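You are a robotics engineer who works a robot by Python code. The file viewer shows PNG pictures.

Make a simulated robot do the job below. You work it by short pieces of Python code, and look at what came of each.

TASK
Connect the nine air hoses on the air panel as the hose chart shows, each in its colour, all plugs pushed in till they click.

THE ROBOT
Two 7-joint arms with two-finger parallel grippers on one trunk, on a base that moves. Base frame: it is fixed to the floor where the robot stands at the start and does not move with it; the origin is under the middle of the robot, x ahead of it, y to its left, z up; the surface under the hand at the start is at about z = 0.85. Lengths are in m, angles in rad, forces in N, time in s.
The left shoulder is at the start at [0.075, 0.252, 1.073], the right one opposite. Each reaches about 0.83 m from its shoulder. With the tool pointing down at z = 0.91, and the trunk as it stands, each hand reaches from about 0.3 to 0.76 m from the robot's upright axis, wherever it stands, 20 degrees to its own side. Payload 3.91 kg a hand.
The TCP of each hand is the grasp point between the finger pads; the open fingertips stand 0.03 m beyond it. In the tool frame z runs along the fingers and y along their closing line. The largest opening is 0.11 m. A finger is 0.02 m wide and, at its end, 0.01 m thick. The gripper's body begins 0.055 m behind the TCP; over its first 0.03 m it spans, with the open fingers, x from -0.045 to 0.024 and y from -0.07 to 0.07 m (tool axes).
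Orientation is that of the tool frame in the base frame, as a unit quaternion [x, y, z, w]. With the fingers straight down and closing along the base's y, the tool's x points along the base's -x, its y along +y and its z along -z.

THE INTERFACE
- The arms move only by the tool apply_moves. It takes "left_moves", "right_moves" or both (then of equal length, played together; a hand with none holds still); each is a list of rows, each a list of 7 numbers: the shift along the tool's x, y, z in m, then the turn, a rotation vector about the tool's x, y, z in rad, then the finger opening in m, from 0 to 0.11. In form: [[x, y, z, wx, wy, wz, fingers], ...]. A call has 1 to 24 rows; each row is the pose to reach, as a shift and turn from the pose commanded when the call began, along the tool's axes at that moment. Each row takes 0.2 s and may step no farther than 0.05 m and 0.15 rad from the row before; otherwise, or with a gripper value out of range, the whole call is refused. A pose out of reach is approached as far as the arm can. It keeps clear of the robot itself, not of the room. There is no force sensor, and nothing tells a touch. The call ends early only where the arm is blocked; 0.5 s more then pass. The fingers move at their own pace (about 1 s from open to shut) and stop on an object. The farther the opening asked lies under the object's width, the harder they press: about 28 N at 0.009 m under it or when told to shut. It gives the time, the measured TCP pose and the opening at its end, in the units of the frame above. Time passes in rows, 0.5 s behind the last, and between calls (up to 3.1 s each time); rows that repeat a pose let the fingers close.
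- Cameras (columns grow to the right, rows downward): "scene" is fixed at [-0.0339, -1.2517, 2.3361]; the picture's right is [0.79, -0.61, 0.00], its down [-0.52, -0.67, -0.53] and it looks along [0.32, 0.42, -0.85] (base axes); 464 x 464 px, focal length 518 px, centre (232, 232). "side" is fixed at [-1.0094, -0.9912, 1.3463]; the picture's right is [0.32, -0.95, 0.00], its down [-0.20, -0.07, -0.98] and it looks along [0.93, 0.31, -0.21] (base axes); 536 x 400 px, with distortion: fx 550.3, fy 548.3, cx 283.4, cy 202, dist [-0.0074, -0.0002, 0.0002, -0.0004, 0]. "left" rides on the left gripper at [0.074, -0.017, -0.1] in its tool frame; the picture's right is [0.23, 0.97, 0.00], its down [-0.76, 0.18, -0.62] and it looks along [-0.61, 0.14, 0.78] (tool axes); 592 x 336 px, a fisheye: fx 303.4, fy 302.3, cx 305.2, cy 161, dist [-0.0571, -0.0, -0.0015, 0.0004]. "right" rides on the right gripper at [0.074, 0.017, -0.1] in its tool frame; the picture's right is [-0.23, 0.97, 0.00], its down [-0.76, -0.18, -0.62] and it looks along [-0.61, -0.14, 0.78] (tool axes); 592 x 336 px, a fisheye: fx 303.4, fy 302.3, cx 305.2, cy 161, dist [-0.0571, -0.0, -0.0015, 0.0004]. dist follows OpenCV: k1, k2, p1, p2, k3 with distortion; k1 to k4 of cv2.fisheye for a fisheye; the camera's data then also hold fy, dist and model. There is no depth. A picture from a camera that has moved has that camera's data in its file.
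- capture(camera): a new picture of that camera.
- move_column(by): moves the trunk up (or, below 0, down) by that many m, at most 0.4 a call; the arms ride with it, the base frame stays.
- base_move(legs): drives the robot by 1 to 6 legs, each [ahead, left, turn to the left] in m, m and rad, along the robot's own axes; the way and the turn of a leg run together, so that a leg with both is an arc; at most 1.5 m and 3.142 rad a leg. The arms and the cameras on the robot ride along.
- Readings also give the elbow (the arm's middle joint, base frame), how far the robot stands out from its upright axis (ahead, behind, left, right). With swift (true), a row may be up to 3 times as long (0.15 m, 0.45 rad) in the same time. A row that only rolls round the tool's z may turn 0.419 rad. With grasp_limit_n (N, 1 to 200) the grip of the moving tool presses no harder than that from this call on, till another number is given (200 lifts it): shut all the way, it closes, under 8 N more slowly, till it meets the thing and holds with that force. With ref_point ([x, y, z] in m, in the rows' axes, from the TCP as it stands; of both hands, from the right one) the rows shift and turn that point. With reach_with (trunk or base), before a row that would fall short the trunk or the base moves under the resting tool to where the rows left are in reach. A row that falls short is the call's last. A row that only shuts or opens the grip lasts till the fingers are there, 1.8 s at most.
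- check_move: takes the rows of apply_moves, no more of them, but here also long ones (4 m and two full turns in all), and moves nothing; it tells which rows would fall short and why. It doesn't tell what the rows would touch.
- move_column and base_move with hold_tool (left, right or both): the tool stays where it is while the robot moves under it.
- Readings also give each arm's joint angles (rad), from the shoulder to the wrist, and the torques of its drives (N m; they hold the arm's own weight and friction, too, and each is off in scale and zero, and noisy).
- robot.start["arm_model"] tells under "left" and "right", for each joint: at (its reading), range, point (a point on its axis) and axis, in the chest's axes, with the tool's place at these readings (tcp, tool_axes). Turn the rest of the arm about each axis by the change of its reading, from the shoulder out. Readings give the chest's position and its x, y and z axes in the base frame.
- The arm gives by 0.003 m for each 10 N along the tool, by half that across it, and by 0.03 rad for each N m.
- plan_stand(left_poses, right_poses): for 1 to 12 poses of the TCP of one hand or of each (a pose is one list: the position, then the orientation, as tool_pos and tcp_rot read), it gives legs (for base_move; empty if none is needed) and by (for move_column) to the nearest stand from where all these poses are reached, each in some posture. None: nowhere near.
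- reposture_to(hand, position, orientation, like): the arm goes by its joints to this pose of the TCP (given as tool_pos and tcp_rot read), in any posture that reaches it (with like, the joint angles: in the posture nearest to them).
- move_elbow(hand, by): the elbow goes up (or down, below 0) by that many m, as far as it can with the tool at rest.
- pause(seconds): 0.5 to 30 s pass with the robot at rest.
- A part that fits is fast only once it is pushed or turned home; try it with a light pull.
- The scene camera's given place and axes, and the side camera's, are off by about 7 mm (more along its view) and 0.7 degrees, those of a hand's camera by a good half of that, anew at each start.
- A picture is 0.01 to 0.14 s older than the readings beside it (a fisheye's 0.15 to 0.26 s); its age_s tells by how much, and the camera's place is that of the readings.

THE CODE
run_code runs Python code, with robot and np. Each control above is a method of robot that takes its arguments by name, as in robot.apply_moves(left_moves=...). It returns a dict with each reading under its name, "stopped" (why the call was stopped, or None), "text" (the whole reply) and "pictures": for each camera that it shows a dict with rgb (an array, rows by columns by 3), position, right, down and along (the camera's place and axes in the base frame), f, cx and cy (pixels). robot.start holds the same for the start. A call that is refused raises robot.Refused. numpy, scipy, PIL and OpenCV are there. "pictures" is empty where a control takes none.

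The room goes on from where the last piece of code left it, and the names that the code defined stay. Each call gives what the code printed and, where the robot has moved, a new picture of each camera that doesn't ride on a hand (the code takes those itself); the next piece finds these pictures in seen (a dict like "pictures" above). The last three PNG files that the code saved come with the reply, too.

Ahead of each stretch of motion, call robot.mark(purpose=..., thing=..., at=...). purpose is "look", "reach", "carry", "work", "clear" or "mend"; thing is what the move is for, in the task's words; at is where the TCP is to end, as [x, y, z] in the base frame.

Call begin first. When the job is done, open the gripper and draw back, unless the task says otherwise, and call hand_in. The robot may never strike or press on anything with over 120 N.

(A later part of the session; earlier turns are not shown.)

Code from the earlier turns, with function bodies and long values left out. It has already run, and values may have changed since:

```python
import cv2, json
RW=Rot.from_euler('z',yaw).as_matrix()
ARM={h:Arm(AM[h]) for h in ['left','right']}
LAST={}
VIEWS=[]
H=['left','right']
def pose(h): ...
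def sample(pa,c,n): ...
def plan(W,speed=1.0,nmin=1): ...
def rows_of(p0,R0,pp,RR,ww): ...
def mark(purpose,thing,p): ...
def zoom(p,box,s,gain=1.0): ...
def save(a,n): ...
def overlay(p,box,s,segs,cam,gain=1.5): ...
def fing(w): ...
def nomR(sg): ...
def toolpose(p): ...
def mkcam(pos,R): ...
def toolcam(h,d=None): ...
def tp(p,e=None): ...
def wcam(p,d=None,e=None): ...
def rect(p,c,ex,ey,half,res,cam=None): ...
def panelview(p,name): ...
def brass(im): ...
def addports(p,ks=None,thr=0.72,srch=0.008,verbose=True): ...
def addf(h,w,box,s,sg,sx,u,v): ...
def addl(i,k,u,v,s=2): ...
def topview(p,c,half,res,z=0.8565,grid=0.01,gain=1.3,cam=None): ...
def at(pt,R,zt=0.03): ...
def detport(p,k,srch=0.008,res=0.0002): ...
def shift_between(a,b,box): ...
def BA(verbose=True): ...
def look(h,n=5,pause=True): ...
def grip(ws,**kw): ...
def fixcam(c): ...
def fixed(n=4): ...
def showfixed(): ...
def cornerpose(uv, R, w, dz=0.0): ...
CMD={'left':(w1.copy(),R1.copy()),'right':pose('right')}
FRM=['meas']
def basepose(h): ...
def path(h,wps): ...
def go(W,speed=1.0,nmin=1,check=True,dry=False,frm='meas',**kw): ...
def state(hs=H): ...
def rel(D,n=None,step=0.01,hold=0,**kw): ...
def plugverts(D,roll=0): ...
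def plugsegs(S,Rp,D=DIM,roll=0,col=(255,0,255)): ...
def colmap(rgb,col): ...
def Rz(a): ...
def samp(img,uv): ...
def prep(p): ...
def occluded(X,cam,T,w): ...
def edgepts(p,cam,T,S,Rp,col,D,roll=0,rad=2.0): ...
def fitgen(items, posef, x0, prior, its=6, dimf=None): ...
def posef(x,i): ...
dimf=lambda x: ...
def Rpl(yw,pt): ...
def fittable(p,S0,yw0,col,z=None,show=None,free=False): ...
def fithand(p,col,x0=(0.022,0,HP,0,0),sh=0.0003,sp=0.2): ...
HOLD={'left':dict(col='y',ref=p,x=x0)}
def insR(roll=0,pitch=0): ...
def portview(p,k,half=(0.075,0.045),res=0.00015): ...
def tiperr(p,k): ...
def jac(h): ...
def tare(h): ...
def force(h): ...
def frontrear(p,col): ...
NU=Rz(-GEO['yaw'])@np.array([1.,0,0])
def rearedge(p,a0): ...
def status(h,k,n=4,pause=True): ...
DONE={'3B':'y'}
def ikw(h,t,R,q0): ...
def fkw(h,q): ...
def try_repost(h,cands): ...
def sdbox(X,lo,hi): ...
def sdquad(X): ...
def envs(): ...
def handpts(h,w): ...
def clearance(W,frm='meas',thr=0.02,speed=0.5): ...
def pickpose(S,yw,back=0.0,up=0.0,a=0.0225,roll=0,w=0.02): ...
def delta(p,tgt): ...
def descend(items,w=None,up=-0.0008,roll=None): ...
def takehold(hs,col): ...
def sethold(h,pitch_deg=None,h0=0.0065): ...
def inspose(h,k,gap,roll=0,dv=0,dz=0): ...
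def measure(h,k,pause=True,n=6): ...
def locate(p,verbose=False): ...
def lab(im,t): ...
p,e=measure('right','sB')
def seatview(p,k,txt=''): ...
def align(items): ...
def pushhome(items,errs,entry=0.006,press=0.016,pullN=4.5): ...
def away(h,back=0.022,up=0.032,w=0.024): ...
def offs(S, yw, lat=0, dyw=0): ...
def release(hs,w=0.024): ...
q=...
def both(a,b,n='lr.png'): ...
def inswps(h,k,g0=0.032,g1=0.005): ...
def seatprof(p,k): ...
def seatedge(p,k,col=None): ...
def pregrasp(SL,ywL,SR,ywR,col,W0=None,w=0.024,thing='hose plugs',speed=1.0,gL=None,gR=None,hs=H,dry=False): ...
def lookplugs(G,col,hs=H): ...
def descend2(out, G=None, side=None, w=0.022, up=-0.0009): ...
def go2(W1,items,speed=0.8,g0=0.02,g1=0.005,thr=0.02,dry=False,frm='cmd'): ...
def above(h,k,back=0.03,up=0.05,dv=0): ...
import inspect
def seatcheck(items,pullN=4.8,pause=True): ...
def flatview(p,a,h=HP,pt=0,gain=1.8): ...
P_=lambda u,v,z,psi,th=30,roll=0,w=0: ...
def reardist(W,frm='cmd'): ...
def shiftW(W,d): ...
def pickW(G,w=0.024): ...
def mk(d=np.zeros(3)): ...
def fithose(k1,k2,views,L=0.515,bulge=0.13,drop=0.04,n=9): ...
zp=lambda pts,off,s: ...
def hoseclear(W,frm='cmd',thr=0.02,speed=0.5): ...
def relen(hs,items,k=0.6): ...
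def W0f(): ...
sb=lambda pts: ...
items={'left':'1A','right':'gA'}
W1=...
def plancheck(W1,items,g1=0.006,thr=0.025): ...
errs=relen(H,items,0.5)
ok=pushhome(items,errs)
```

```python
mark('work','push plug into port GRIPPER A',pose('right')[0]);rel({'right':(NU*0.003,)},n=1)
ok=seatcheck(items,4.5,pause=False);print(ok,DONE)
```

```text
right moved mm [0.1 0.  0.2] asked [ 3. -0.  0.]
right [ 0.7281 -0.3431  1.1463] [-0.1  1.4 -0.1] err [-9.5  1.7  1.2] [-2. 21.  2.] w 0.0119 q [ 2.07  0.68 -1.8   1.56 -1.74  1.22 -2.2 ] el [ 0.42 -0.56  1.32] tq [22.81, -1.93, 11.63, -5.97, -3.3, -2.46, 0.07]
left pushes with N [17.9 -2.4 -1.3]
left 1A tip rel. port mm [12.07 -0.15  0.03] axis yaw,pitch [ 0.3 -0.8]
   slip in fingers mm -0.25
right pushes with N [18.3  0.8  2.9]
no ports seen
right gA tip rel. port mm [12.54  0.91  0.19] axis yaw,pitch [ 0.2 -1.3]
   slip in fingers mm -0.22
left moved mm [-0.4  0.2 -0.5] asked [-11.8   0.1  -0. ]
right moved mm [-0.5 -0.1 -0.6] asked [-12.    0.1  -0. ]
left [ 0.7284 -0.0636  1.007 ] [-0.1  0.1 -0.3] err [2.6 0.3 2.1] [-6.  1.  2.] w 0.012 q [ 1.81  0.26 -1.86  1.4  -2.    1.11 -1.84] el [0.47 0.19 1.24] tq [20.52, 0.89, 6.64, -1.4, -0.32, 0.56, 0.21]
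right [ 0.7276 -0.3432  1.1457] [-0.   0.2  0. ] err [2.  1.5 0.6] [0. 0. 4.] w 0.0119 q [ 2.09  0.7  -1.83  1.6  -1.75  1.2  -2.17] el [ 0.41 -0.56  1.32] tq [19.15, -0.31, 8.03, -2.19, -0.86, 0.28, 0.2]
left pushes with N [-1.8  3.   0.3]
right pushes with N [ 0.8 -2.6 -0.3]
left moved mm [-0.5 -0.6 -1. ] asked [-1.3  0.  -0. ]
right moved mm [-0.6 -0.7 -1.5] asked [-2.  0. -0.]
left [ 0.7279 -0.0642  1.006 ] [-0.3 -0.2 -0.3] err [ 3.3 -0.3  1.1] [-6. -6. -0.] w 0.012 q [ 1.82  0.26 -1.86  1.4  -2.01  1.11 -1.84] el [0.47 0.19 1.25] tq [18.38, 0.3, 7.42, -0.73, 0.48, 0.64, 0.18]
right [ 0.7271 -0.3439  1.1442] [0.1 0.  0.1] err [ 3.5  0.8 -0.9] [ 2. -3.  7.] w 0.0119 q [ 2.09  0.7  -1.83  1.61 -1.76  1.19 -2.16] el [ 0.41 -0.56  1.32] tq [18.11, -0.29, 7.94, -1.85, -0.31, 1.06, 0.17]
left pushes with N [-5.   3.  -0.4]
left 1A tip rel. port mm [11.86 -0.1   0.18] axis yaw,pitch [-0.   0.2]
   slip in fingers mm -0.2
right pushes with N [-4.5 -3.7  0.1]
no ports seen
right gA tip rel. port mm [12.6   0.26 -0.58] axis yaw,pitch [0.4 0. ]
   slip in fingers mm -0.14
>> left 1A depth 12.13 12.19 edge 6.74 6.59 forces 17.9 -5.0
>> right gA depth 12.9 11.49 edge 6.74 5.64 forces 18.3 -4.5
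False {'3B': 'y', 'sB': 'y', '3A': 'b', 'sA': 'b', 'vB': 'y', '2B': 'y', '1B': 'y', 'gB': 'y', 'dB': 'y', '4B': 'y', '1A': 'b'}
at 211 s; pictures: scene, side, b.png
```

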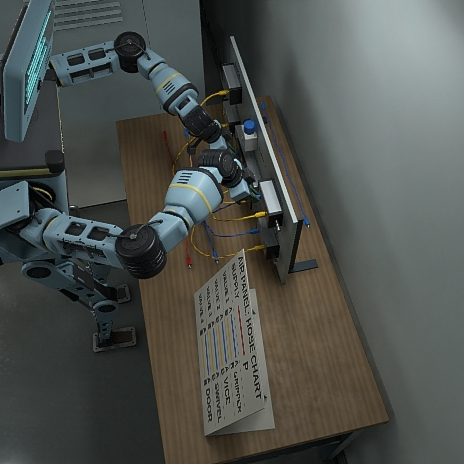

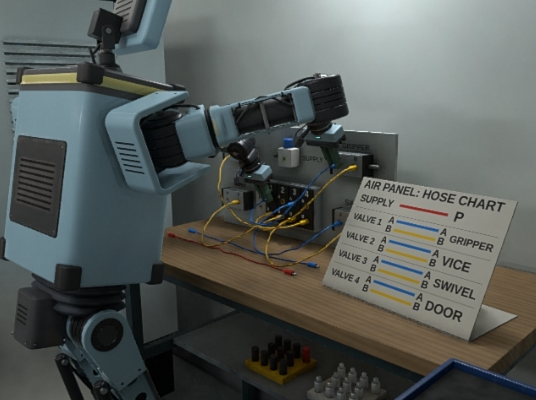

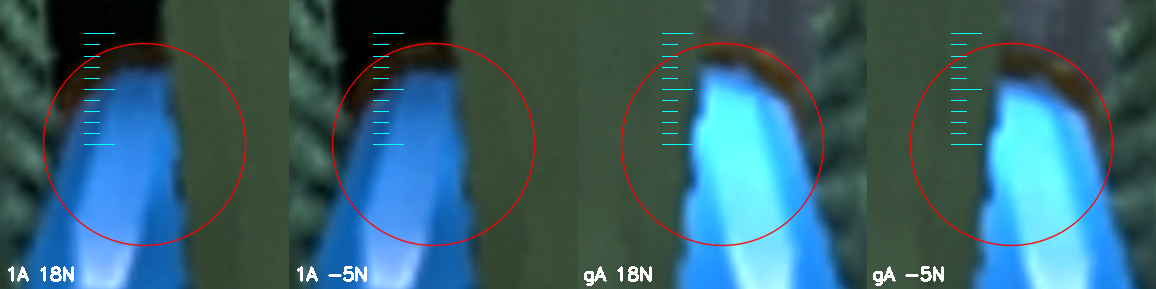

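```python
print(type(VIEWS),len(VIEWS))
Vs=[v for v in (VIEWS.values() if isinstance(VIEWS,dict) else VIEWS)]
rs=[v for v in Vs if v['cam']=='right'];print([(v['id'],np.round(tp(v)[0],3).tolist()) for v in rs[-22:]])
def ringcmp(vs,box=(285,115,325,155),s=12):
    ims=[zoom(v,box,s,1.6) for v in vs]
    for im in ims:
        for y in range(0,im.shape[0],5*s): cv2.line(im,(0,y),(im.shape[1],y),(255,255,255),1)
    return np.hstack(ims)
byid={v['id']:v for v in Vs}
save(np.vstack([ringcmp(rs[-2:]),ringcmp([byid[111],byid[113]])]),'b.png')
```

```text
<class 'list'> 144
[(101, [0.726, -0.115, 0.956]), (103, [0.413, -0.276, 0.903]), (105, [0.413, -0.283, 0.881]), (107, [0.709, -0.405, 1.143]), (109, [0.715, -0.403, 1.145]), (111, [0.73, -0.403, 1.146]), (113, [0.729, -0.403, 1.145]), (115, [0.381, -0.715, 0.904]), (117, [0.385, -0.718, 0.88]), (119, [0.711, -0.22, 0.959]), (121, [0.711, -0.22, 0.959]), (123, [0.711, -0.219, 0.957]), (125, [0.727, -0.219, 0.957]), (127, [0.726, -0.219, 0.956]), (129, [0.482, -0.27, 0.904]), (131, [0.482, -0.272, 0.881]), (133, [0.713, -0.343, 1.146]), (135, [0.713, -0.343, 1.146]), (137, [0.713, -0.343, 1.145]), (139, [0.729, -0.343, 1.145]), (141, [0.729, -0.343, 1.146]), (143, [0.728, -0.344, 1.145])]
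at 211 s; pictures: b.png
```

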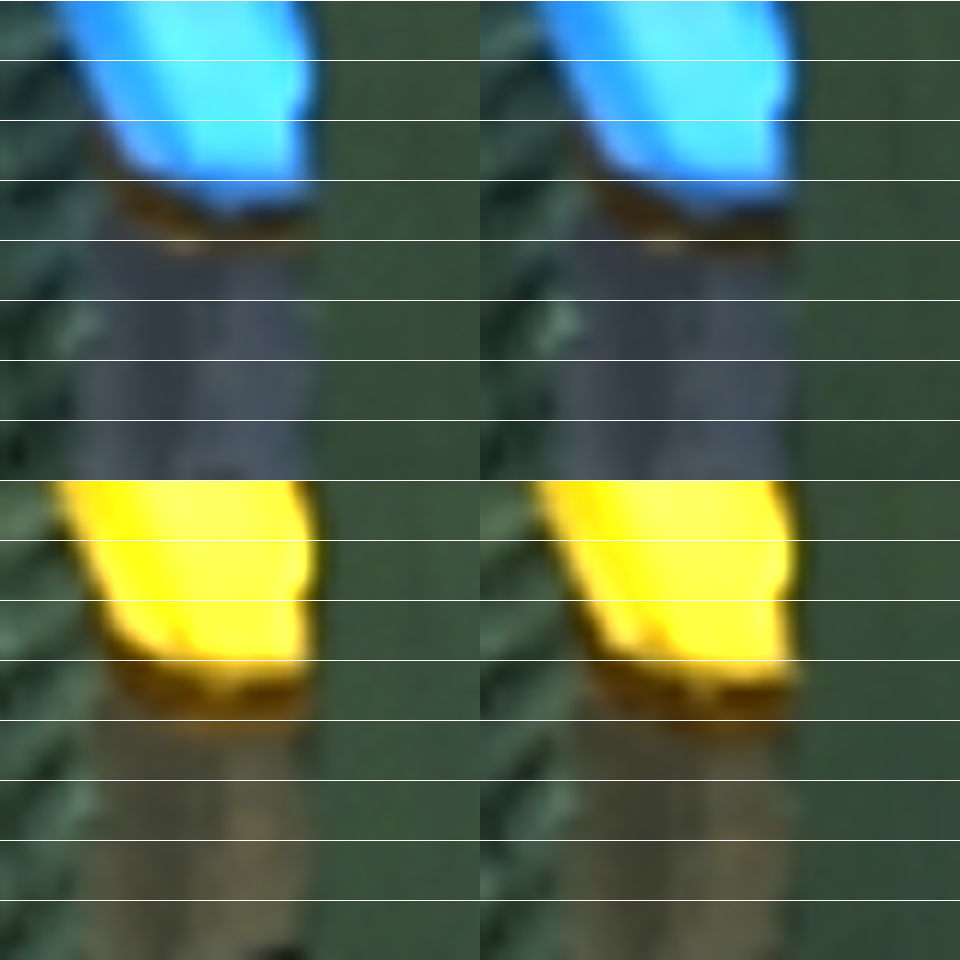

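```python
DONE['gA']='b'
a,b=fixed(6);save(np.hstack([topview(a,c,(0.06,0.06),0.0003,z=0.8565,grid=0.02,cam=a) for c in [(0.617,0.19),(0.533,0.19),(0.525,-0.36)]]),'b.png')
S2,y2_=(0.618,0.201),np.radians(90);w=0.026
for dy in (0,-10,-15):
    g=offs(S2,y2_,0,dy);pg=pickpose(*g,0.004,0.022)
    W={'left':[away('left',0.02,0.035),P_(0.64,-0.05,1.14,8,w=w),P_(0.50,0.10,1.15,45,w=w),P_(0.55,0.20,1.0,80,w=w),(pg[0]+[-0.02,0.015,0.035],pg[1],w),(*pg,w),(*pickpose(*g),w)]}
    print('dyaw',dy);hoseclear(W,frm='meas');clearance(W);go(W,dry=True)
W['left']+=[P_(0.585,0.19,0.91,85),P_(0.52,0.36,0.94,100),P_(0.46,0.41,1.12,100),P_(0.43,0.38,1.30,95),P_(0.44,0.14,1.34,90),P_(0.44,0.25,1.10,90),P_(0.45,0.32,0.95,90)]
clearance(W,thr=0.08);go(W,dry=True)
```

```text
dyaw 0
left hoses: {('2B', 'cam'): (0.018, '43/43'), ('2B', 'body'): (0.008, '43/43'), ('4B', 'wrist'): (-0.033, '41/43')}
left clear: {'valve': (0.01, 'finger', '1/43'), 'plug1A': (-0.002, 'finger', '1/43')} end q [ 1.66  0.54 -2.01  1.48 -1.92  1.52 -0.52] el [0.44 0.28 1.2 ]
21 every row is in reach
dyaw -10
left hoses: {('2B', 'cam'): (0.016, '43/43'), ('2B', 'body'): (0.004, '43/43'), ('4B', 'wrist'): (-0.019, '41/43')}
left clear: {'valve': (0.01, 'finger', '1/43'), 'plug1A': (-0.002, 'finger', '1/43')} end q [ 1.67  0.57 -2.03  1.57 -2.    1.47 -0.61] el [0.44 0.29 1.2 ]
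21 every row is in reach
dyaw -15
left hoses: {('2B', 'cam'): (0.015, '43/43'), ('2B', 'body'): (0.005, '42/43'), ('4B', 'wrist'): (-0.011, '41/43')}
left clear: {'valve': (0.01, 'finger', '1/43'), 'plug1A': (-0.002, 'finger', '1/43')} end q [ 1.68  0.59 -2.04  1.61 -2.04  1.45 -0.66] el [0.43 0.3  1.2 ]
21 every row is in reach
left clear: {'panel': (0.053, 'finger', '1/134'), 'valve': (0.01, 'finger', '1/134'), 'door': (0.064, 'body', '1/134'), 'supply': (0.025, 'body', '1/134'), 'lockers': (0.036, 'arm', '75/134'), 'plug3A': (0.078, 'finger', '4/134'), 'plugvB': (0.072, 'body', '50/134'), 'plug2B': (0.055, 'finger', '1/134'), 'plug1B': (0.045, 'finger', '1/134'), 'plug1A': (-0.003, 'finger', '1/134'), 'table': (0.063, 'cam', '52/134')} end q [ 2.21  1.15 -2.55  2.21 -2.05  1.47 -0.46] el [0.29 0.43 1.28]
67 left hand would fall short: row 15, 16, 17 (row 15: joint 1, 3, 6 at its end (1 is at the shoulder); short by 0.089 m and 0.035 rad; another posture of the arm reaches the last pose; with reach_with the robot looks for a place from which the rows are in reach)
at 211 s; pictures: scene, side, b.png
```

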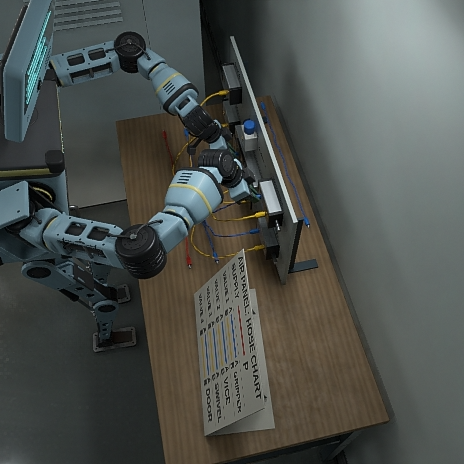

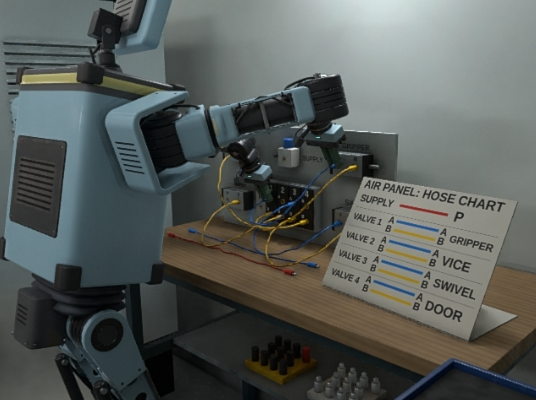

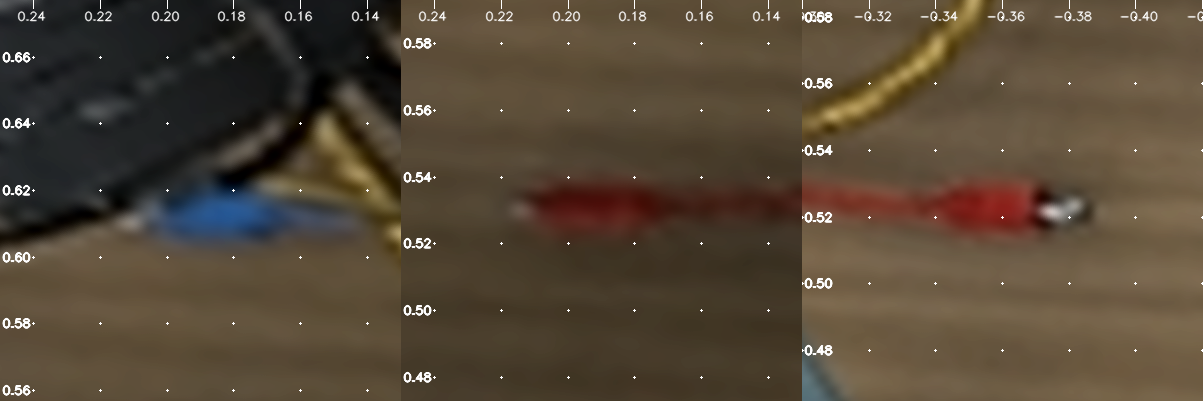

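```python
RNG={h:np.array(robot.start['arm_model'][h]['range']) for h in H}
def follow(h,wps,q0=None,speed=0.6):
    FRM[0]='meas';pas,S,n=plan({h:wps},speed);q=np.array(LAST[h+'_joint angles']) if q0 is None else q0;Q=[];E=[]
    for t,R,w_ in zip(*S[h]):
        q,e=ikw(h,t,R,q);Q.append(q);tt,RR,pts=fkw(h,q);E.append((np.linalg.norm(tt-t),*pts[3]))
    Q=np.array(Q);E=np.array(E);m=np.minimum(Q-RNG[h][:,0],RNG[h][:,1]-Q).min(0)
    return 'maxerr %.3f margins %s elbow vmax %.2f zmax %.2f'%(E[:,0].max(),m.round(2),E[:,2].max(),E[:,3].max())
g=offs(S2,y2_,0,-12);pg=pickpose(*g,0.004,0.022)
Wa=[away('left',0.02,0.035),P_(0.64,-0.05,1.14,8,w=w),P_(0.50,0.10,1.15,45,w=w),P_(0.55,0.20,1.0,75,w=w),(pg[0]+[-0.02,0.015,0.035],pg[1],w),(*pg,w),(*pickpose(*g),w)]
for ps_ in (60,75,90):
  for th in (45,60,75,90):
    Wb=[P_(0.585,0.19,0.91,80),P_(0.53,0.35,0.94,90),P_(0.48,0.40,1.12,ps_,(30+th)/2),P_(0.47,0.36,1.33,ps_,th),P_(0.47,0.10,1.38,ps_,th),P_(0.45,0.22,1.12,ps_,(30+th)/2),P_(0.45,0.30,0.95,85)]
    print(ps_,th,follow('left',Wa+Wb))
```

```text
60 45 maxerr 0.016 margins [0.02 0.67 0.04 0.02 0.65 0.02 1.17] elbow vmax 0.46 zmax 1.52
60 60 maxerr 0.022 margins [0.02 0.67 0.05 0.02 0.54 0.02 1.17] elbow vmax 0.46 zmax 1.53
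60 75 maxerr 0.090 margins [0.02 0.67 0.02 0.02 0.37 0.02 1.17] elbow vmax 0.46 zmax 1.54
60 90 maxerr 0.063 margins [0.02 0.58 0.02 0.02 0.08 0.02 1.17] elbow vmax 0.46 zmax 1.54
75 45 maxerr 0.035 margins [0.02 0.67 0.02 0.07 0.72 0.02 1.17] elbow vmax 0.46 zmax 1.53
75 60 maxerr 0.046 margins [0.02 0.67 0.02 0.06 0.62 0.02 1.17] elbow vmax 0.46 zmax 1.54
75 75 maxerr 0.058 margins [0.02 0.56 0.02 0.05 0.49 0.02 1.17] elbow vmax 0.46 zmax 1.54
75 90 maxerr 0.063 margins [0.02 0.36 0.02 0.05 0.3  0.02 1.17] elbow vmax 0.45 zmax 1.54
90 45 maxerr 0.047 margins [0.02 0.67 0.02 0.16 0.78 0.02 1.17] elbow vmax 0.45 zmax 1.53
90 60 maxerr 0.052 margins [0.02 0.57 0.02 0.16 0.74 0.02 1.17] elbow vmax 0.45 zmax 1.54
90 75 maxerr 0.056 margins [0.02 0.37 0.02 0.17 0.67 0.02 1.17] elbow vmax 0.45 zmax 1.54
90 90 maxerr 0.065 margins [0.02 0.19 0.02 0.18 0.61 0.02 1.17] elbow vmax 0.44 zmax 1.54
at 211 s; pictures: none, as the robot has not moved
```

```python
def chk(W,frm='meas'):
    FRM[0]=frm;pas,S,n=plan(W,1.0,1);idx=np.unique(np.linspace(0,n-1,min(n,24)).round().astype(int))
    return robot.check_move(**{h+'_moves':rows_of(pas[h][0][0],pas[h][1][0],*[a[idx] for a in S[h]]) for h in S})['text']
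def chk2(W,frm='meas'):
    # both hands, the left one parked out of the way
    return chk(W,frm)
for u in (0.42,0.50):
  for ps_ in (-90,-60,-30,0,30):
    row=[]
    for v in (-0.10,-0.05,0.0,0.05,0.10,0.15):
        pp=pickpose((u,v),np.radians(ps_))
        W={'right':[away('right',0.06,0.03),P_(0.55,-0.3,1.05,ps_/2),(pp[0]+[0,0,0.05],pp[1],0.02),(*pp,0.02)],'left':[P_(0.6,0.1,1.1,30),P_(0.55,0.4,1.0,60),P_(0.55,0.45,1.0,60),P_(0.55,0.46,1.0,60)]}
        t=chk(W);row.append('ok ' if 'short' not in t else ('bod' if 'body' in t else 'no '))
    print(u,ps_,row)
```

```text
0.42 -90 ['ok ', 'bod', 'bod', 'bod', 'bod', 'bod']
0.42 -60 ['ok ', 'bod', 'bod', 'bod', 'bod', 'bod']
0.42 -30 ['ok ', 'ok ', 'bod', 'bod', 'bod', 'bod']
0.42 0 ['ok ', 'ok ', 'ok ', 'bod', 'bod', 'bod']
0.42 30 ['ok ', 'ok ', 'ok ', 'ok ', 'ok ', 'bod']
0.5 -90 ['ok ', 'bod', 'bod', 'bod', 'bod', 'bod']
0.5 -60 ['ok ', 'ok ', 'bod', 'bod', 'bod', 'bod']
0.5 -30 ['ok ', 'ok ', 'bod', 'bod', 'bod', 'bod']
0.5 0 ['ok ', 'ok ', 'ok ', 'ok ', 'bod', 'bod']
0.5 30 ['ok ', 'ok ', 'ok ', 'ok ', 'ok ', 'bod']
at 211 s; pictures: scene, side
```

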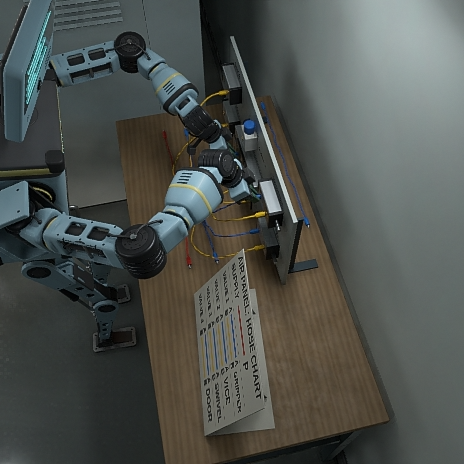

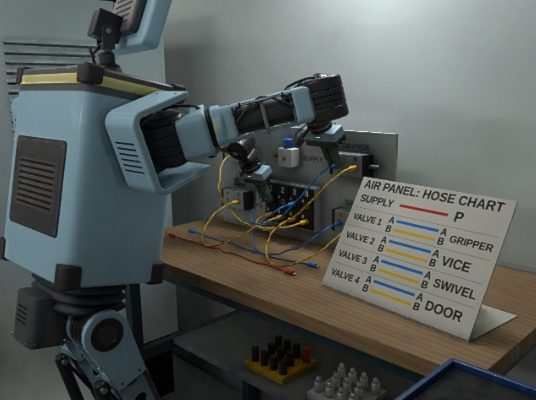

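```python
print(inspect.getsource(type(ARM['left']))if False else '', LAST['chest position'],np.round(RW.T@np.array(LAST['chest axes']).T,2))
res_={}
for (u,v,z) in [(0.55,0.40,1.25),(0.55,0.33,1.38),(0.55,0.15,1.40),(0.55,0.0,1.40),(0.48,0.0,1.40),(0.60,0.0,1.40)]:
  print((u,v,z))
  for th in (30,60,90):
    row=[]
    for ps_ in (0,30,60,90,120):
        W={'left':[away('left',0.06,0.05),P_(0.58,0.2,1.1,ps_/2,30),P_((0.58+u)/2,(0.2+v)/2,(1.1+z)/2,ps_,(30+th)/2),P_(u,v,z,ps_,th)],'right':[away('right',0.06,0.03),P_(0.55,-0.45,1.1,-40),P_(0.47,-0.5,1.0,-70),P_(0.46,-0.5,1.0,-70)]}
        t=chk(W);row.append('ok ' if 'short' not in t else ('bod' if 'body' in t else 'no '))
    print('   th',th,row)
```

```text
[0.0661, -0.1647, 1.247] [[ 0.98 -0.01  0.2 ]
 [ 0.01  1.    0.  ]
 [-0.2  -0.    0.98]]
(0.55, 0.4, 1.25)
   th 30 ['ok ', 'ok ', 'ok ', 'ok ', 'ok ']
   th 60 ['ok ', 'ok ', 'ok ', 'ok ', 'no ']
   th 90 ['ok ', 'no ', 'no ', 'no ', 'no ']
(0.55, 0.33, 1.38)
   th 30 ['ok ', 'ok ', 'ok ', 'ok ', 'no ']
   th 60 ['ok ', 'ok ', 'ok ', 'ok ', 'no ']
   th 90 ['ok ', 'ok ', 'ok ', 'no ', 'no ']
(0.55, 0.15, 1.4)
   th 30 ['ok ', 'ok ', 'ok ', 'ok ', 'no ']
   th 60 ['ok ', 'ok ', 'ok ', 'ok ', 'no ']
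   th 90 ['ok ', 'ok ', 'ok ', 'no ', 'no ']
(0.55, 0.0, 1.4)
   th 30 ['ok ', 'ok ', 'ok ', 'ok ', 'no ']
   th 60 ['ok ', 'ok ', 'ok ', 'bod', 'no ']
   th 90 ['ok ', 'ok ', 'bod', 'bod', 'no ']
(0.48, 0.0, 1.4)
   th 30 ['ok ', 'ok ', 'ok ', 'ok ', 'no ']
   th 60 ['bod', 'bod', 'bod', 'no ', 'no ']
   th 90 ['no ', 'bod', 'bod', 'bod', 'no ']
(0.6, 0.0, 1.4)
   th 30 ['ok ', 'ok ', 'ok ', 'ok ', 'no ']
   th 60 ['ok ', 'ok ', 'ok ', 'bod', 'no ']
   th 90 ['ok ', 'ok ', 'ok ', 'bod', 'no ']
at 211 s; pictures: scene, side
```

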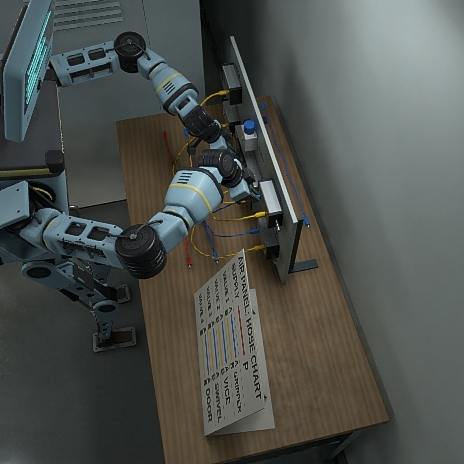

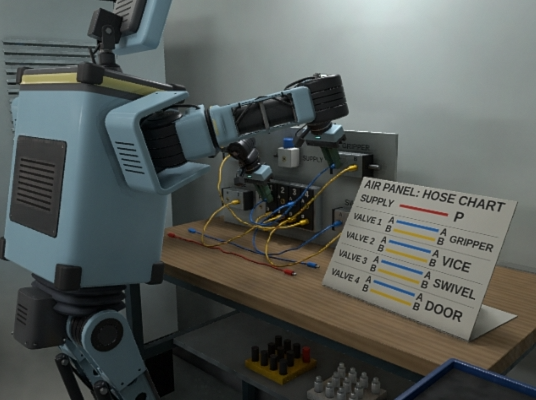

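```python
S2,y2_=(0.618,0.200),np.radians(90);w=0.026;g=offs(S2,y2_,0,-12);pg=pickpose(*g,0.004,0.022)
def Waf(): return {'left':[away('left',0.02,0.035),P_(0.64,-0.05,1.14,8,w=w),P_(0.51,0.11,1.16,45,w=w),P_(0.55,0.21,1.02,72,w=w),(pg[0]+[-0.018,0.015,0.035],pg[1],w),(*pg,w)],
  'right':[away('right',0.02,0.035),P_(0.66,-0.35,1.2,-5,w=0.024),P_(0.57,-0.38,1.19,-22,w=0.024),P_(0.52,-0.41,1.14,-38,w=0.024),P_(0.50,-0.42,1.10,-47,w=0.024),P_(0.495,-0.42,1.09,-50,w=0.024)]}
Wb=[(*pickpose(*g),0),P_(0.595,0.185,0.908,80),P_(0.555,0.36,0.94,85),P_(0.545,0.41,1.12,75),P_(0.545,0.36,1.38,60),P_(0.53,0.0,1.41,65),P_(0.49,0.12,1.2,75),P_(0.46,0.25,0.98,85)]
W=Waf();hoseclear(W,frm='meas');clearance(W,thr=0.04);print(chk(W))
print(follow('left',W['left']+Wb));print(chk({'left':W['left']+Wb,'right':W['right']+[W['right'][-1]]*len(Wb)}))
hoseclear({'left':W['left']+Wb},frm='meas');clearance({'left':W['left']+Wb},thr=0.06)
```

```text
left hoses: {('2B', 'body'): (0.008, '42/42'), ('4B', 'wrist'): (-0.017, '42/42')}
right hoses: {}
left clear: {'valve': (0.01, 'finger', '1/42'), 'supply': (0.025, 'body', '1/42'), 'plug1A': (-0.003, 'finger', '1/42')} end q [ 1.7   0.59 -2.01  1.62 -2.    1.51 -0.63] el [0.43 0.3  1.21]
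right clear: {'grip': (0.01, 'finger', '1/42'), 'pluggB': (0.037, 'finger', '2/42'), 'pluggA': (-0.002, 'finger', '1/42')} end q [ 2.18  1.   -1.98  2.41 -1.88  1.7  -0.89] el [ 0.34 -0.64  1.31]
every row is in reach
maxerr 0.000 margins [0.15 0.62 0.02 0.19 0.78 0.02 1.17] elbow vmax 0.45 zmax 1.51
every row is in reach
left hoses: {('2B', 'cam'): (0.018, '54/153'), ('2B', 'body'): (0.004, '53/153'), ('4B', 'wrist'): (-0.016, '52/153')}
left clear: {'panel': (0.053, 'finger', '1/153'), 'valve': (0.01, 'finger', '1/153'), 'supply': (0.025, 'body', '1/153'), 'lockers': (0.046, 'arm', '76/153'), 'plug2B': (0.055, 'finger', '1/153'), 'plug1B': (0.045, 'finger', '1/153'), 'plug1A': (-0.003, 'finger', '1/153')} end q [ 2.28  0.9  -2.55  2.28 -1.9   1.44 -0.32] el [0.35 0.38 1.33]
at 211 s; pictures: scene, side
```

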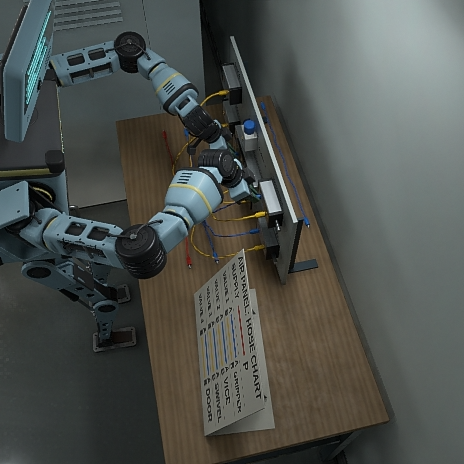

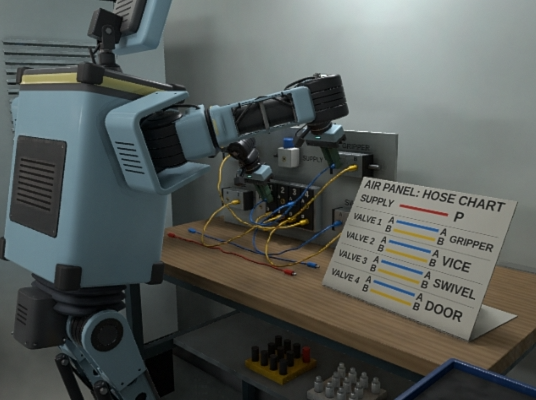

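```python
mark('clear','blue hose on valve 1 A and GRIPPER A',away('left',0.02,0.035)[0]);release(H)
W=Waf();mark('reach','left plug of the third blue hose',W['left'][-1][0]);go(W,speed=0.9)
out=lookplugs(dict(left=(S2,y2_)),'b',('left',))
a,b=fixed(6);save(np.hstack([zoom(a,(150,80,290,280),5,1.3),cv2.resize(zoom(b,(190,120,380,310),5,1.4),(1000,1000))]),'sc.png')
```

```text
left moved mm [-1.2  1.3  1.6] asked [ 2. -0.  0.]
right moved mm [ 0.7 -0.2  0.6] asked [ 2. -0.  0.]
left [ 0.7268 -0.0628  1.0075] [-0.3  0.3 -0.3] err [0.2 1.1 2.6] [-5.  3. -1.] w 0.0235 q [ 1.81  0.26 -1.85  1.4  -2.    1.11 -1.85] el [0.47 0.19 1.25] tq [19.82, -0.07, 7.77, -1.55, -0.36, -0.17, 0.14]
right [ 0.7276 -0.3442  1.1447] [-0.   0.1 -0.3] err [ 2.   0.5 -0.4] [-6. -1.  4.] w 0.0239 q [ 2.09  0.7  -1.83  1.61 -1.76  1.2  -2.17] el [ 0.42 -0.56  1.32] tq [18.91, -2.36, 8.89, -1.4, -0.58, -0.01, 0.16]
rows 23 t 216.9
left [0.6139 0.1662 0.9014] [78.2 -0.4  0. ] err [-0.6 -1.3 -1.9] [ 7. -1.  3.] w 0.025 q [ 1.7   0.58 -2.01  1.61 -2.    1.51 -0.63] el [0.43 0.29 1.21] tq [17.88, 0.41, 6.86, -0.06, -0.37, 0.28, 0.13]
right [ 0.4937 -0.4211  1.0906] [-50.    0.4   0.3] err [-1.3 -1.1  0.6] [ 9.  2. -0.] w 0.0239 q [ 2.18  1.   -1.97  2.42 -1.87  1.7  -0.89] el [ 0.34 -0.64  1.31] tq [12.56, -3.2, 7.12, -0.88, -0.6, 0.47, 0.12]
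no ports seen
left shoulder [0.6166 0.1986 0.8568] yaw 89.4 pitch 0.0 rms 0.21 116 | in hand mm [ 26.    4.5 -13.1] yaw 11.3
at 217 s; pictures: scene, side, a.png, lr.png, sc.png
```

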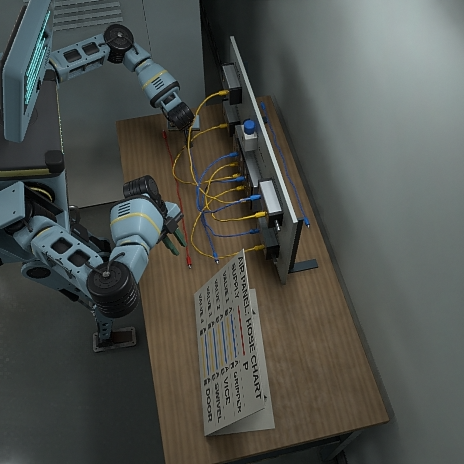

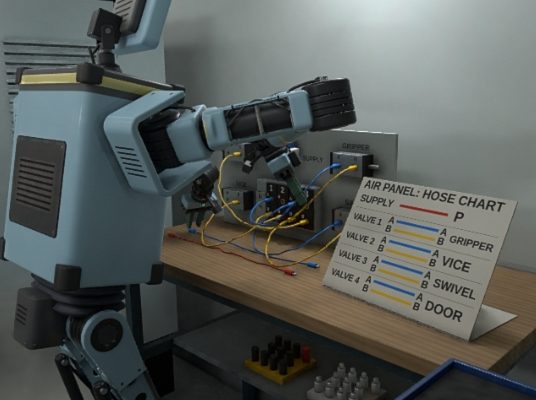

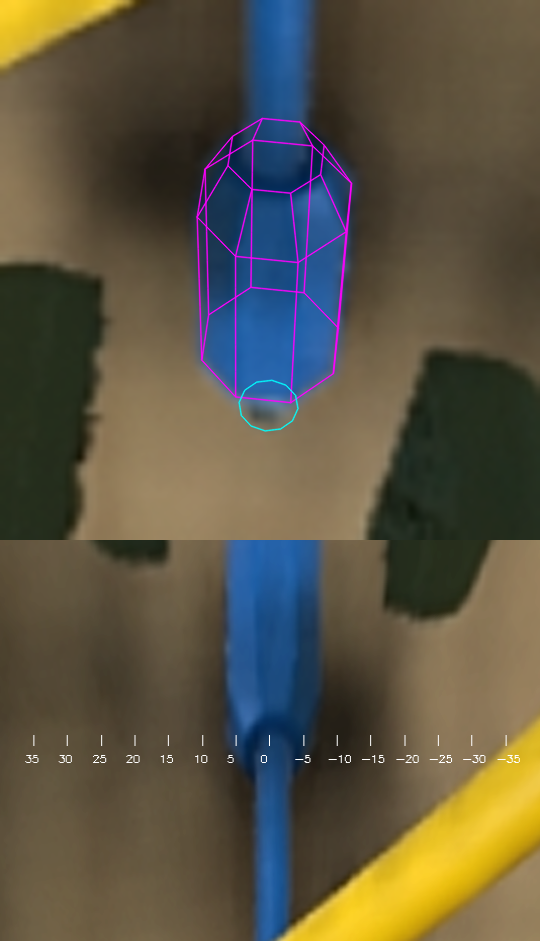

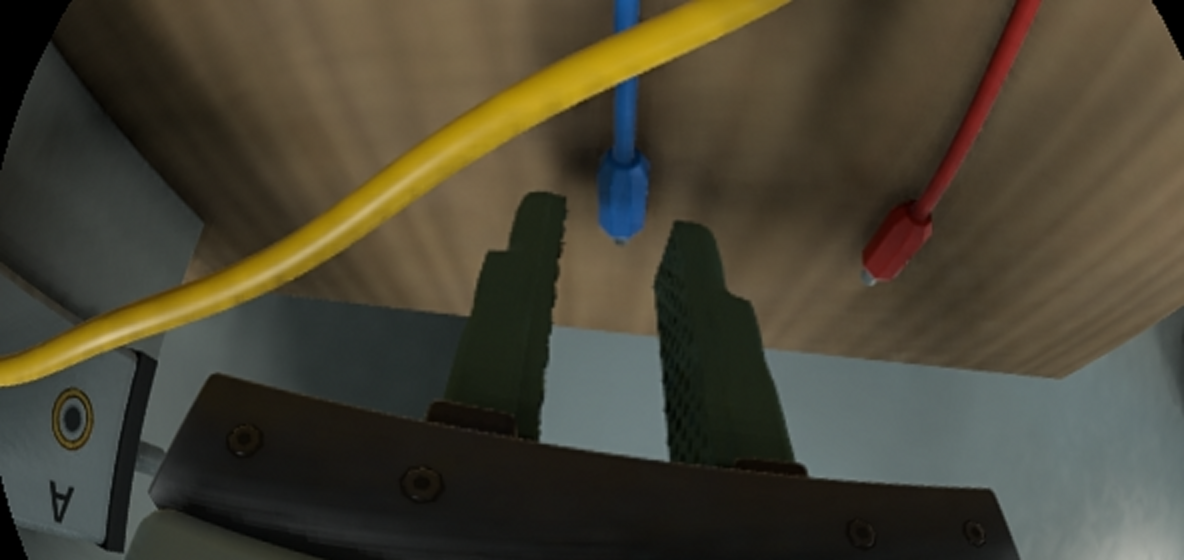

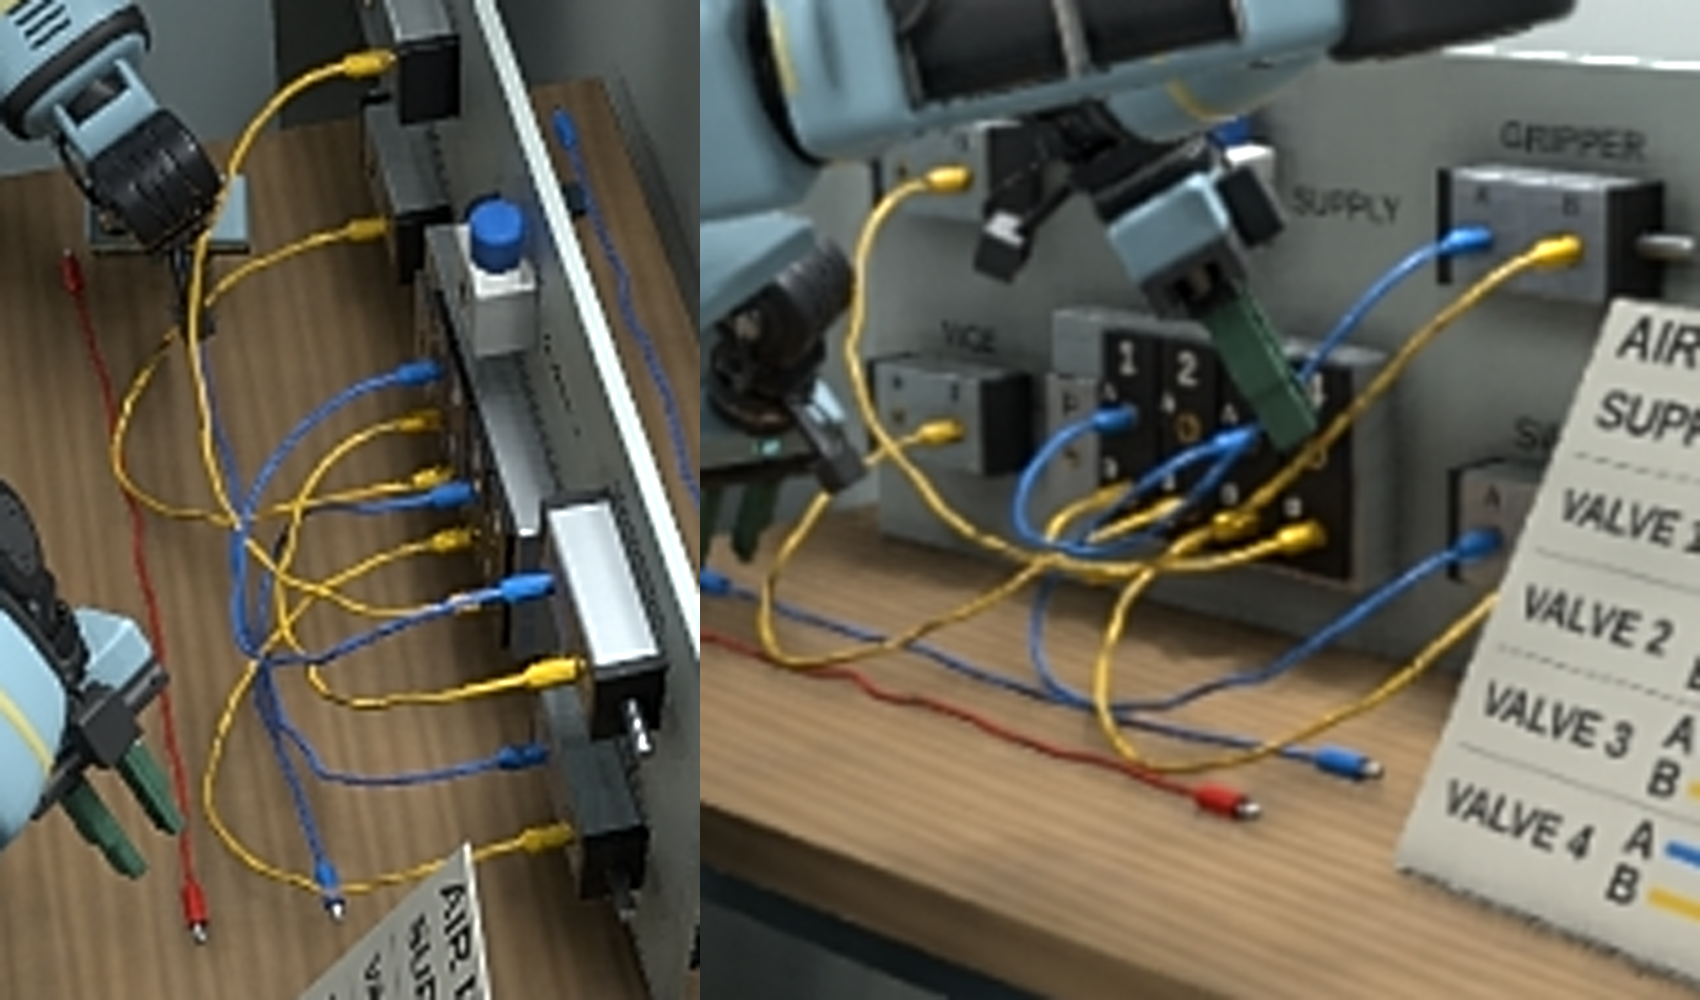

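```python
fithose('1A','gA',[(a,zp([(370,380),(320,408),(275,460),(245,520),(236,590),(245,645),(275,662),(320,657),(370,636),(440,606)],(150,80),5)),(b,sb([(1070,428),(1035,460),(1018,505),(1035,540),(1075,551),(1130,546),(1175,520),(1210,480),(1315,365),(1360,305),(1410,258)]))])
descend2(out,G={'left':offs(out['left'][1],out['left'][2],0,-5)},w=0.023)
ps=takehold(('left',),'b');save(np.hstack([flatview(HOLD['left']['ref'],HOLD['left']['af0']),cv2.resize(zoom(ps[0],(150,0,450,280),2),(643,600))]),'a.png')
```

```text
1A gA cost 4.2
[[0.728, -0.063, 0.981], [0.678, -0.072, 0.981], [0.636, -0.094, 0.961], [0.604, -0.132, 0.946], [0.59, -0.182, 0.947], [0.586, -0.233, 0.958], [0.597, -0.272, 0.99], [0.617, -0.301, 1.029], [0.647, -0.32, 1.067], [0.68, -0.333, 1.105], [0.727, -0.343, 1.12]]
rows 3 t 218.4
left [0.6151 0.17   0.8825] [84.2  0.3 -0.2] err [-0.1  0.3  2.1] [-6. -2. -3.] w 0.0232 q [ 1.65  0.56 -2.    1.53 -1.98  1.51 -0.57] el [0.44 0.29 1.19] tq [17.16, 0.65, 6.39, -0.39, -0.36, 0.33, 0.19]
left pushes with N [ 0.4  1.  -2.4]
grip {'left': 0.0117} None
left pushes with N [ 0.2  0.5 -0.9]
left in hand: shoulder mm [22.95  0.12  6.25] yaw,pitch [-0.  -0.5] +- [4.41 0.77 2.37] [1.1 7.1] tip [34.95  0.12  6.15] rms 0.29 19
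   corner z 0.8506 front,rear 22.94 -9.33 len 32.27 pitch deg 2.6
at 220 s; pictures: scene, side, a.png
```

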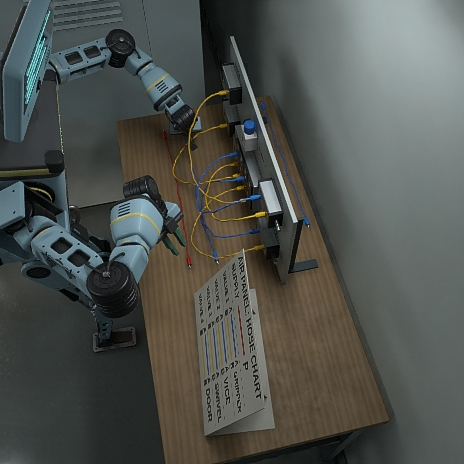

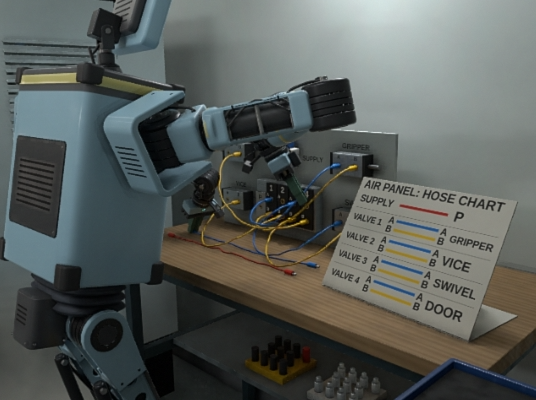

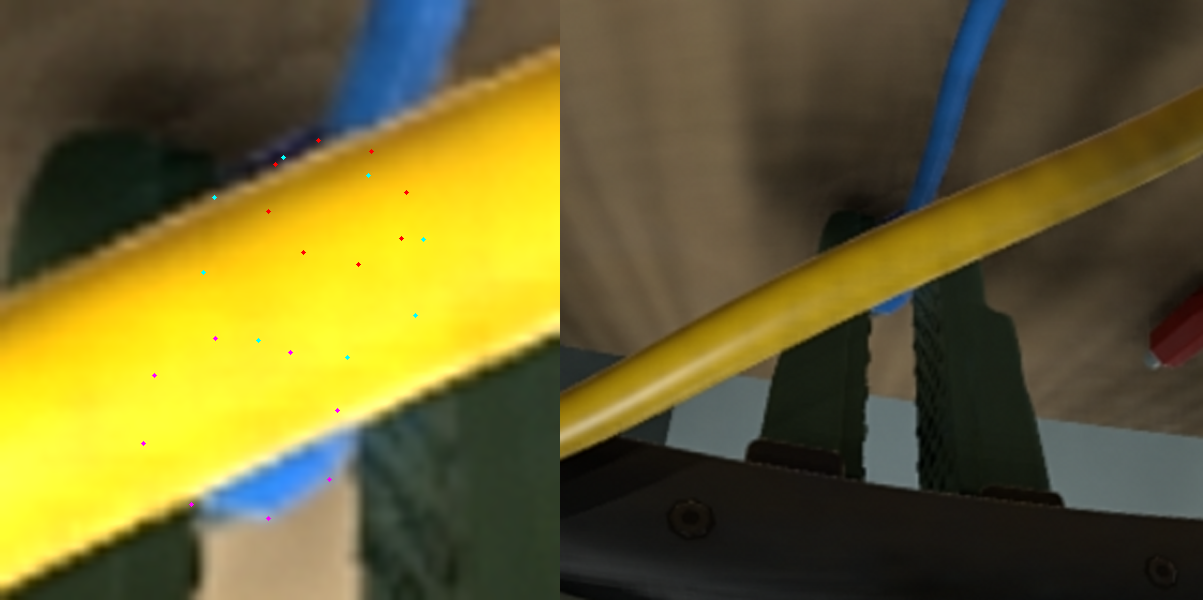

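```python
W={'left':[P_(0.602,0.178,0.915,83),P_(0.57,0.33,0.935,85),P_(0.55,0.405,1.0,82),P_(0.545,0.41,1.07,78)]}
hoseclear(W);clearance(W,frm='cmd',thr=0.06);mark('carry','third blue hose out from under the loops',W['left'][-1][0]);go(W,speed=0.6,frm='cmd')
p=look('left',6);force('left');print(frontrear(p,'b'))
a,b=fixed(6);save(np.hstack([zoom(a,(130,60,290,280),5,1.3),cv2.resize(zoom(b,(150,100,380,310),5,1.4),(1205,1100))]),'sc.png');save(flatview(p,HOLD['left']['af0']),'a.png')
```

```text
left hoses: {('2B', 'body'): (0.01, '1/22'), ('4B', 'wrist'): (-0.018, '1/22')}
left clear: {'lockers': (0.048, 'arm', '22/22')} end q [ 2.11  1.33 -1.98  1.89 -2.02  1.64 -1.24] el [0.25 0.45 1.27]
STOPPED stopped in row 14 (left hand): the arm was blocked; the commanded pose is now the measured one
left [0.5587 0.3765 0.9628] [83.8  0.2 -0. ] err [  13.7  -33.5 -107.2] [ -3.   0. 102.] w 0.0117 q [ 1.9   1.15 -2.08  1.8  -2.06  1.47 -0.93] el [0.3  0.42 1.25] tq [13.7, -1.22, 7.07, -1.46, -0.34, 0.27, 0.11]
Traceback (most recent call last):
  File "code129", line 2, in <module>
    hoseclear(W);clearance(W,frm='cmd',thr=0.06);mark('carry','third blue hose out from under the loops',W['left'][-1][0]);go(W,speed=0.6,frm='cmd')
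                                                                                                                           ~~^^^^^^^^^^^^^^^^^^^^^^^
  File "code33", line 23, in go
    if r['stopped']: print('STOPPED',r['stopped']);state(list(S));raise RuntimeError('stopped')
                                                                  ^^^^^^^^^^^^^^^^^^^^^^^^^^^^^
RuntimeError: stopped
at 223 s; pictures: scene, side
```

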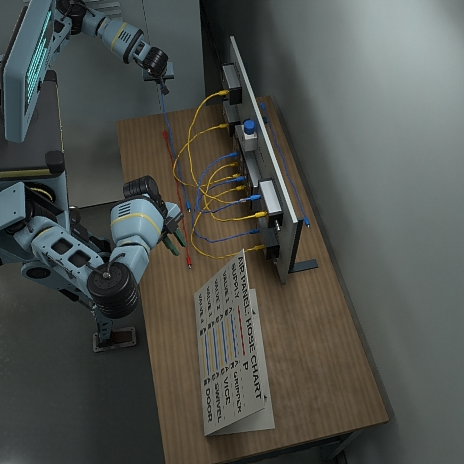

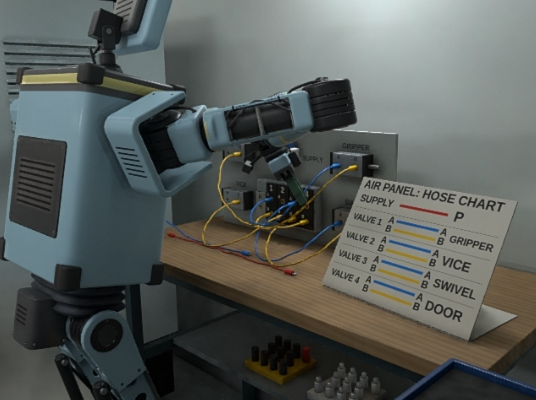

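```python
CMD['left']=pose('left');print(LAST['text'][:1500])
p=look('left',6,False);q=look('right',4,False)
a,b=fixed(6);save(zoom(a,(0,0,260,280),4,1.5),'sc.png');save(zoom(b,(0,0,400,320),3,1.4),'sd.png');both(p,q)
```

```text
Traceback (most recent call last):
  File "code130", line 1, in <module>
    CMD['left']=pose('left');print(LAST['text'][:1500])
                                   ~~~~^^^^^^^^
KeyError: 'text'
at 223 s; pictures: none, as the robot has not moved
```

```python
print({k:v for k,v in LAST.items() if k!='pictures'})
p=look('left',6,False);q=look('right',4,False)
a,b=fixed(6);save(zoom(a,(0,0,260,280),4,1.5),'sc.png');save(zoom(b,(0,0,400,320),3,1.4),'sd.png');both(p,q)
```

```text
{'stopped': 'stopped in row 14 (left hand): the arm was blocked; the commanded pose is now the measured one', 'time': 222.7, 'left_tool_pos': [0.6649, 0.1086, 0.9628], 'left_tcp_rot': [-0.477, 0.841, 0.127, 0.224], 'left_width': 0.0117, 'left_joint angles': [1.897, 1.154, -2.075, 1.799, -2.063, 1.466, -0.934], 'left_joint torques': [13.7, -1.22, 7.07, -1.46, -0.34, 0.27, 0.11], 'left_elbow': [0.4504, 0.2603, 1.2469], 'right_tool_pos': [0.2726, -0.5894, 1.0904], 'right_tcp_rot': [0.587, 0.768, -0.154, 0.204], 'right_width': 0.0239, 'right_joint angles': [2.183, 1.005, -1.97, 2.417, -1.871, 1.702, -0.888], 'right_joint torques': [12.65, -2.83, 7.13, -0.75, -0.57, 0.56, 0.13], 'right_elbow': [0.0457, -0.7251, 1.3123], 'trunk travel left (down, up)': [-0.495, 0.019], 'robot x, y, heading': [0.0664, -0.1648, -0.421], 'stands out': [0.489, 0.28, 0.619, 0.59], 'chest position': [0.0658, -0.1662, 1.2463], 'chest axes': [[0.8928, -0.401, -0.205], [0.4098, 0.9122, 0.0005], [0.1868, -0.0844, 0.9788]], "left joints allow a turn about the tool's z of": [2.094, -4.014], "right joints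 allow a turn about the tool's z of": [4.014, -2.094], 'stopped in row 14 (left hand)': 'the arm was blocked; the commanded pose is now the measured one'}
at 223 s; pictures: sc.png, sd.png, lr.png
```

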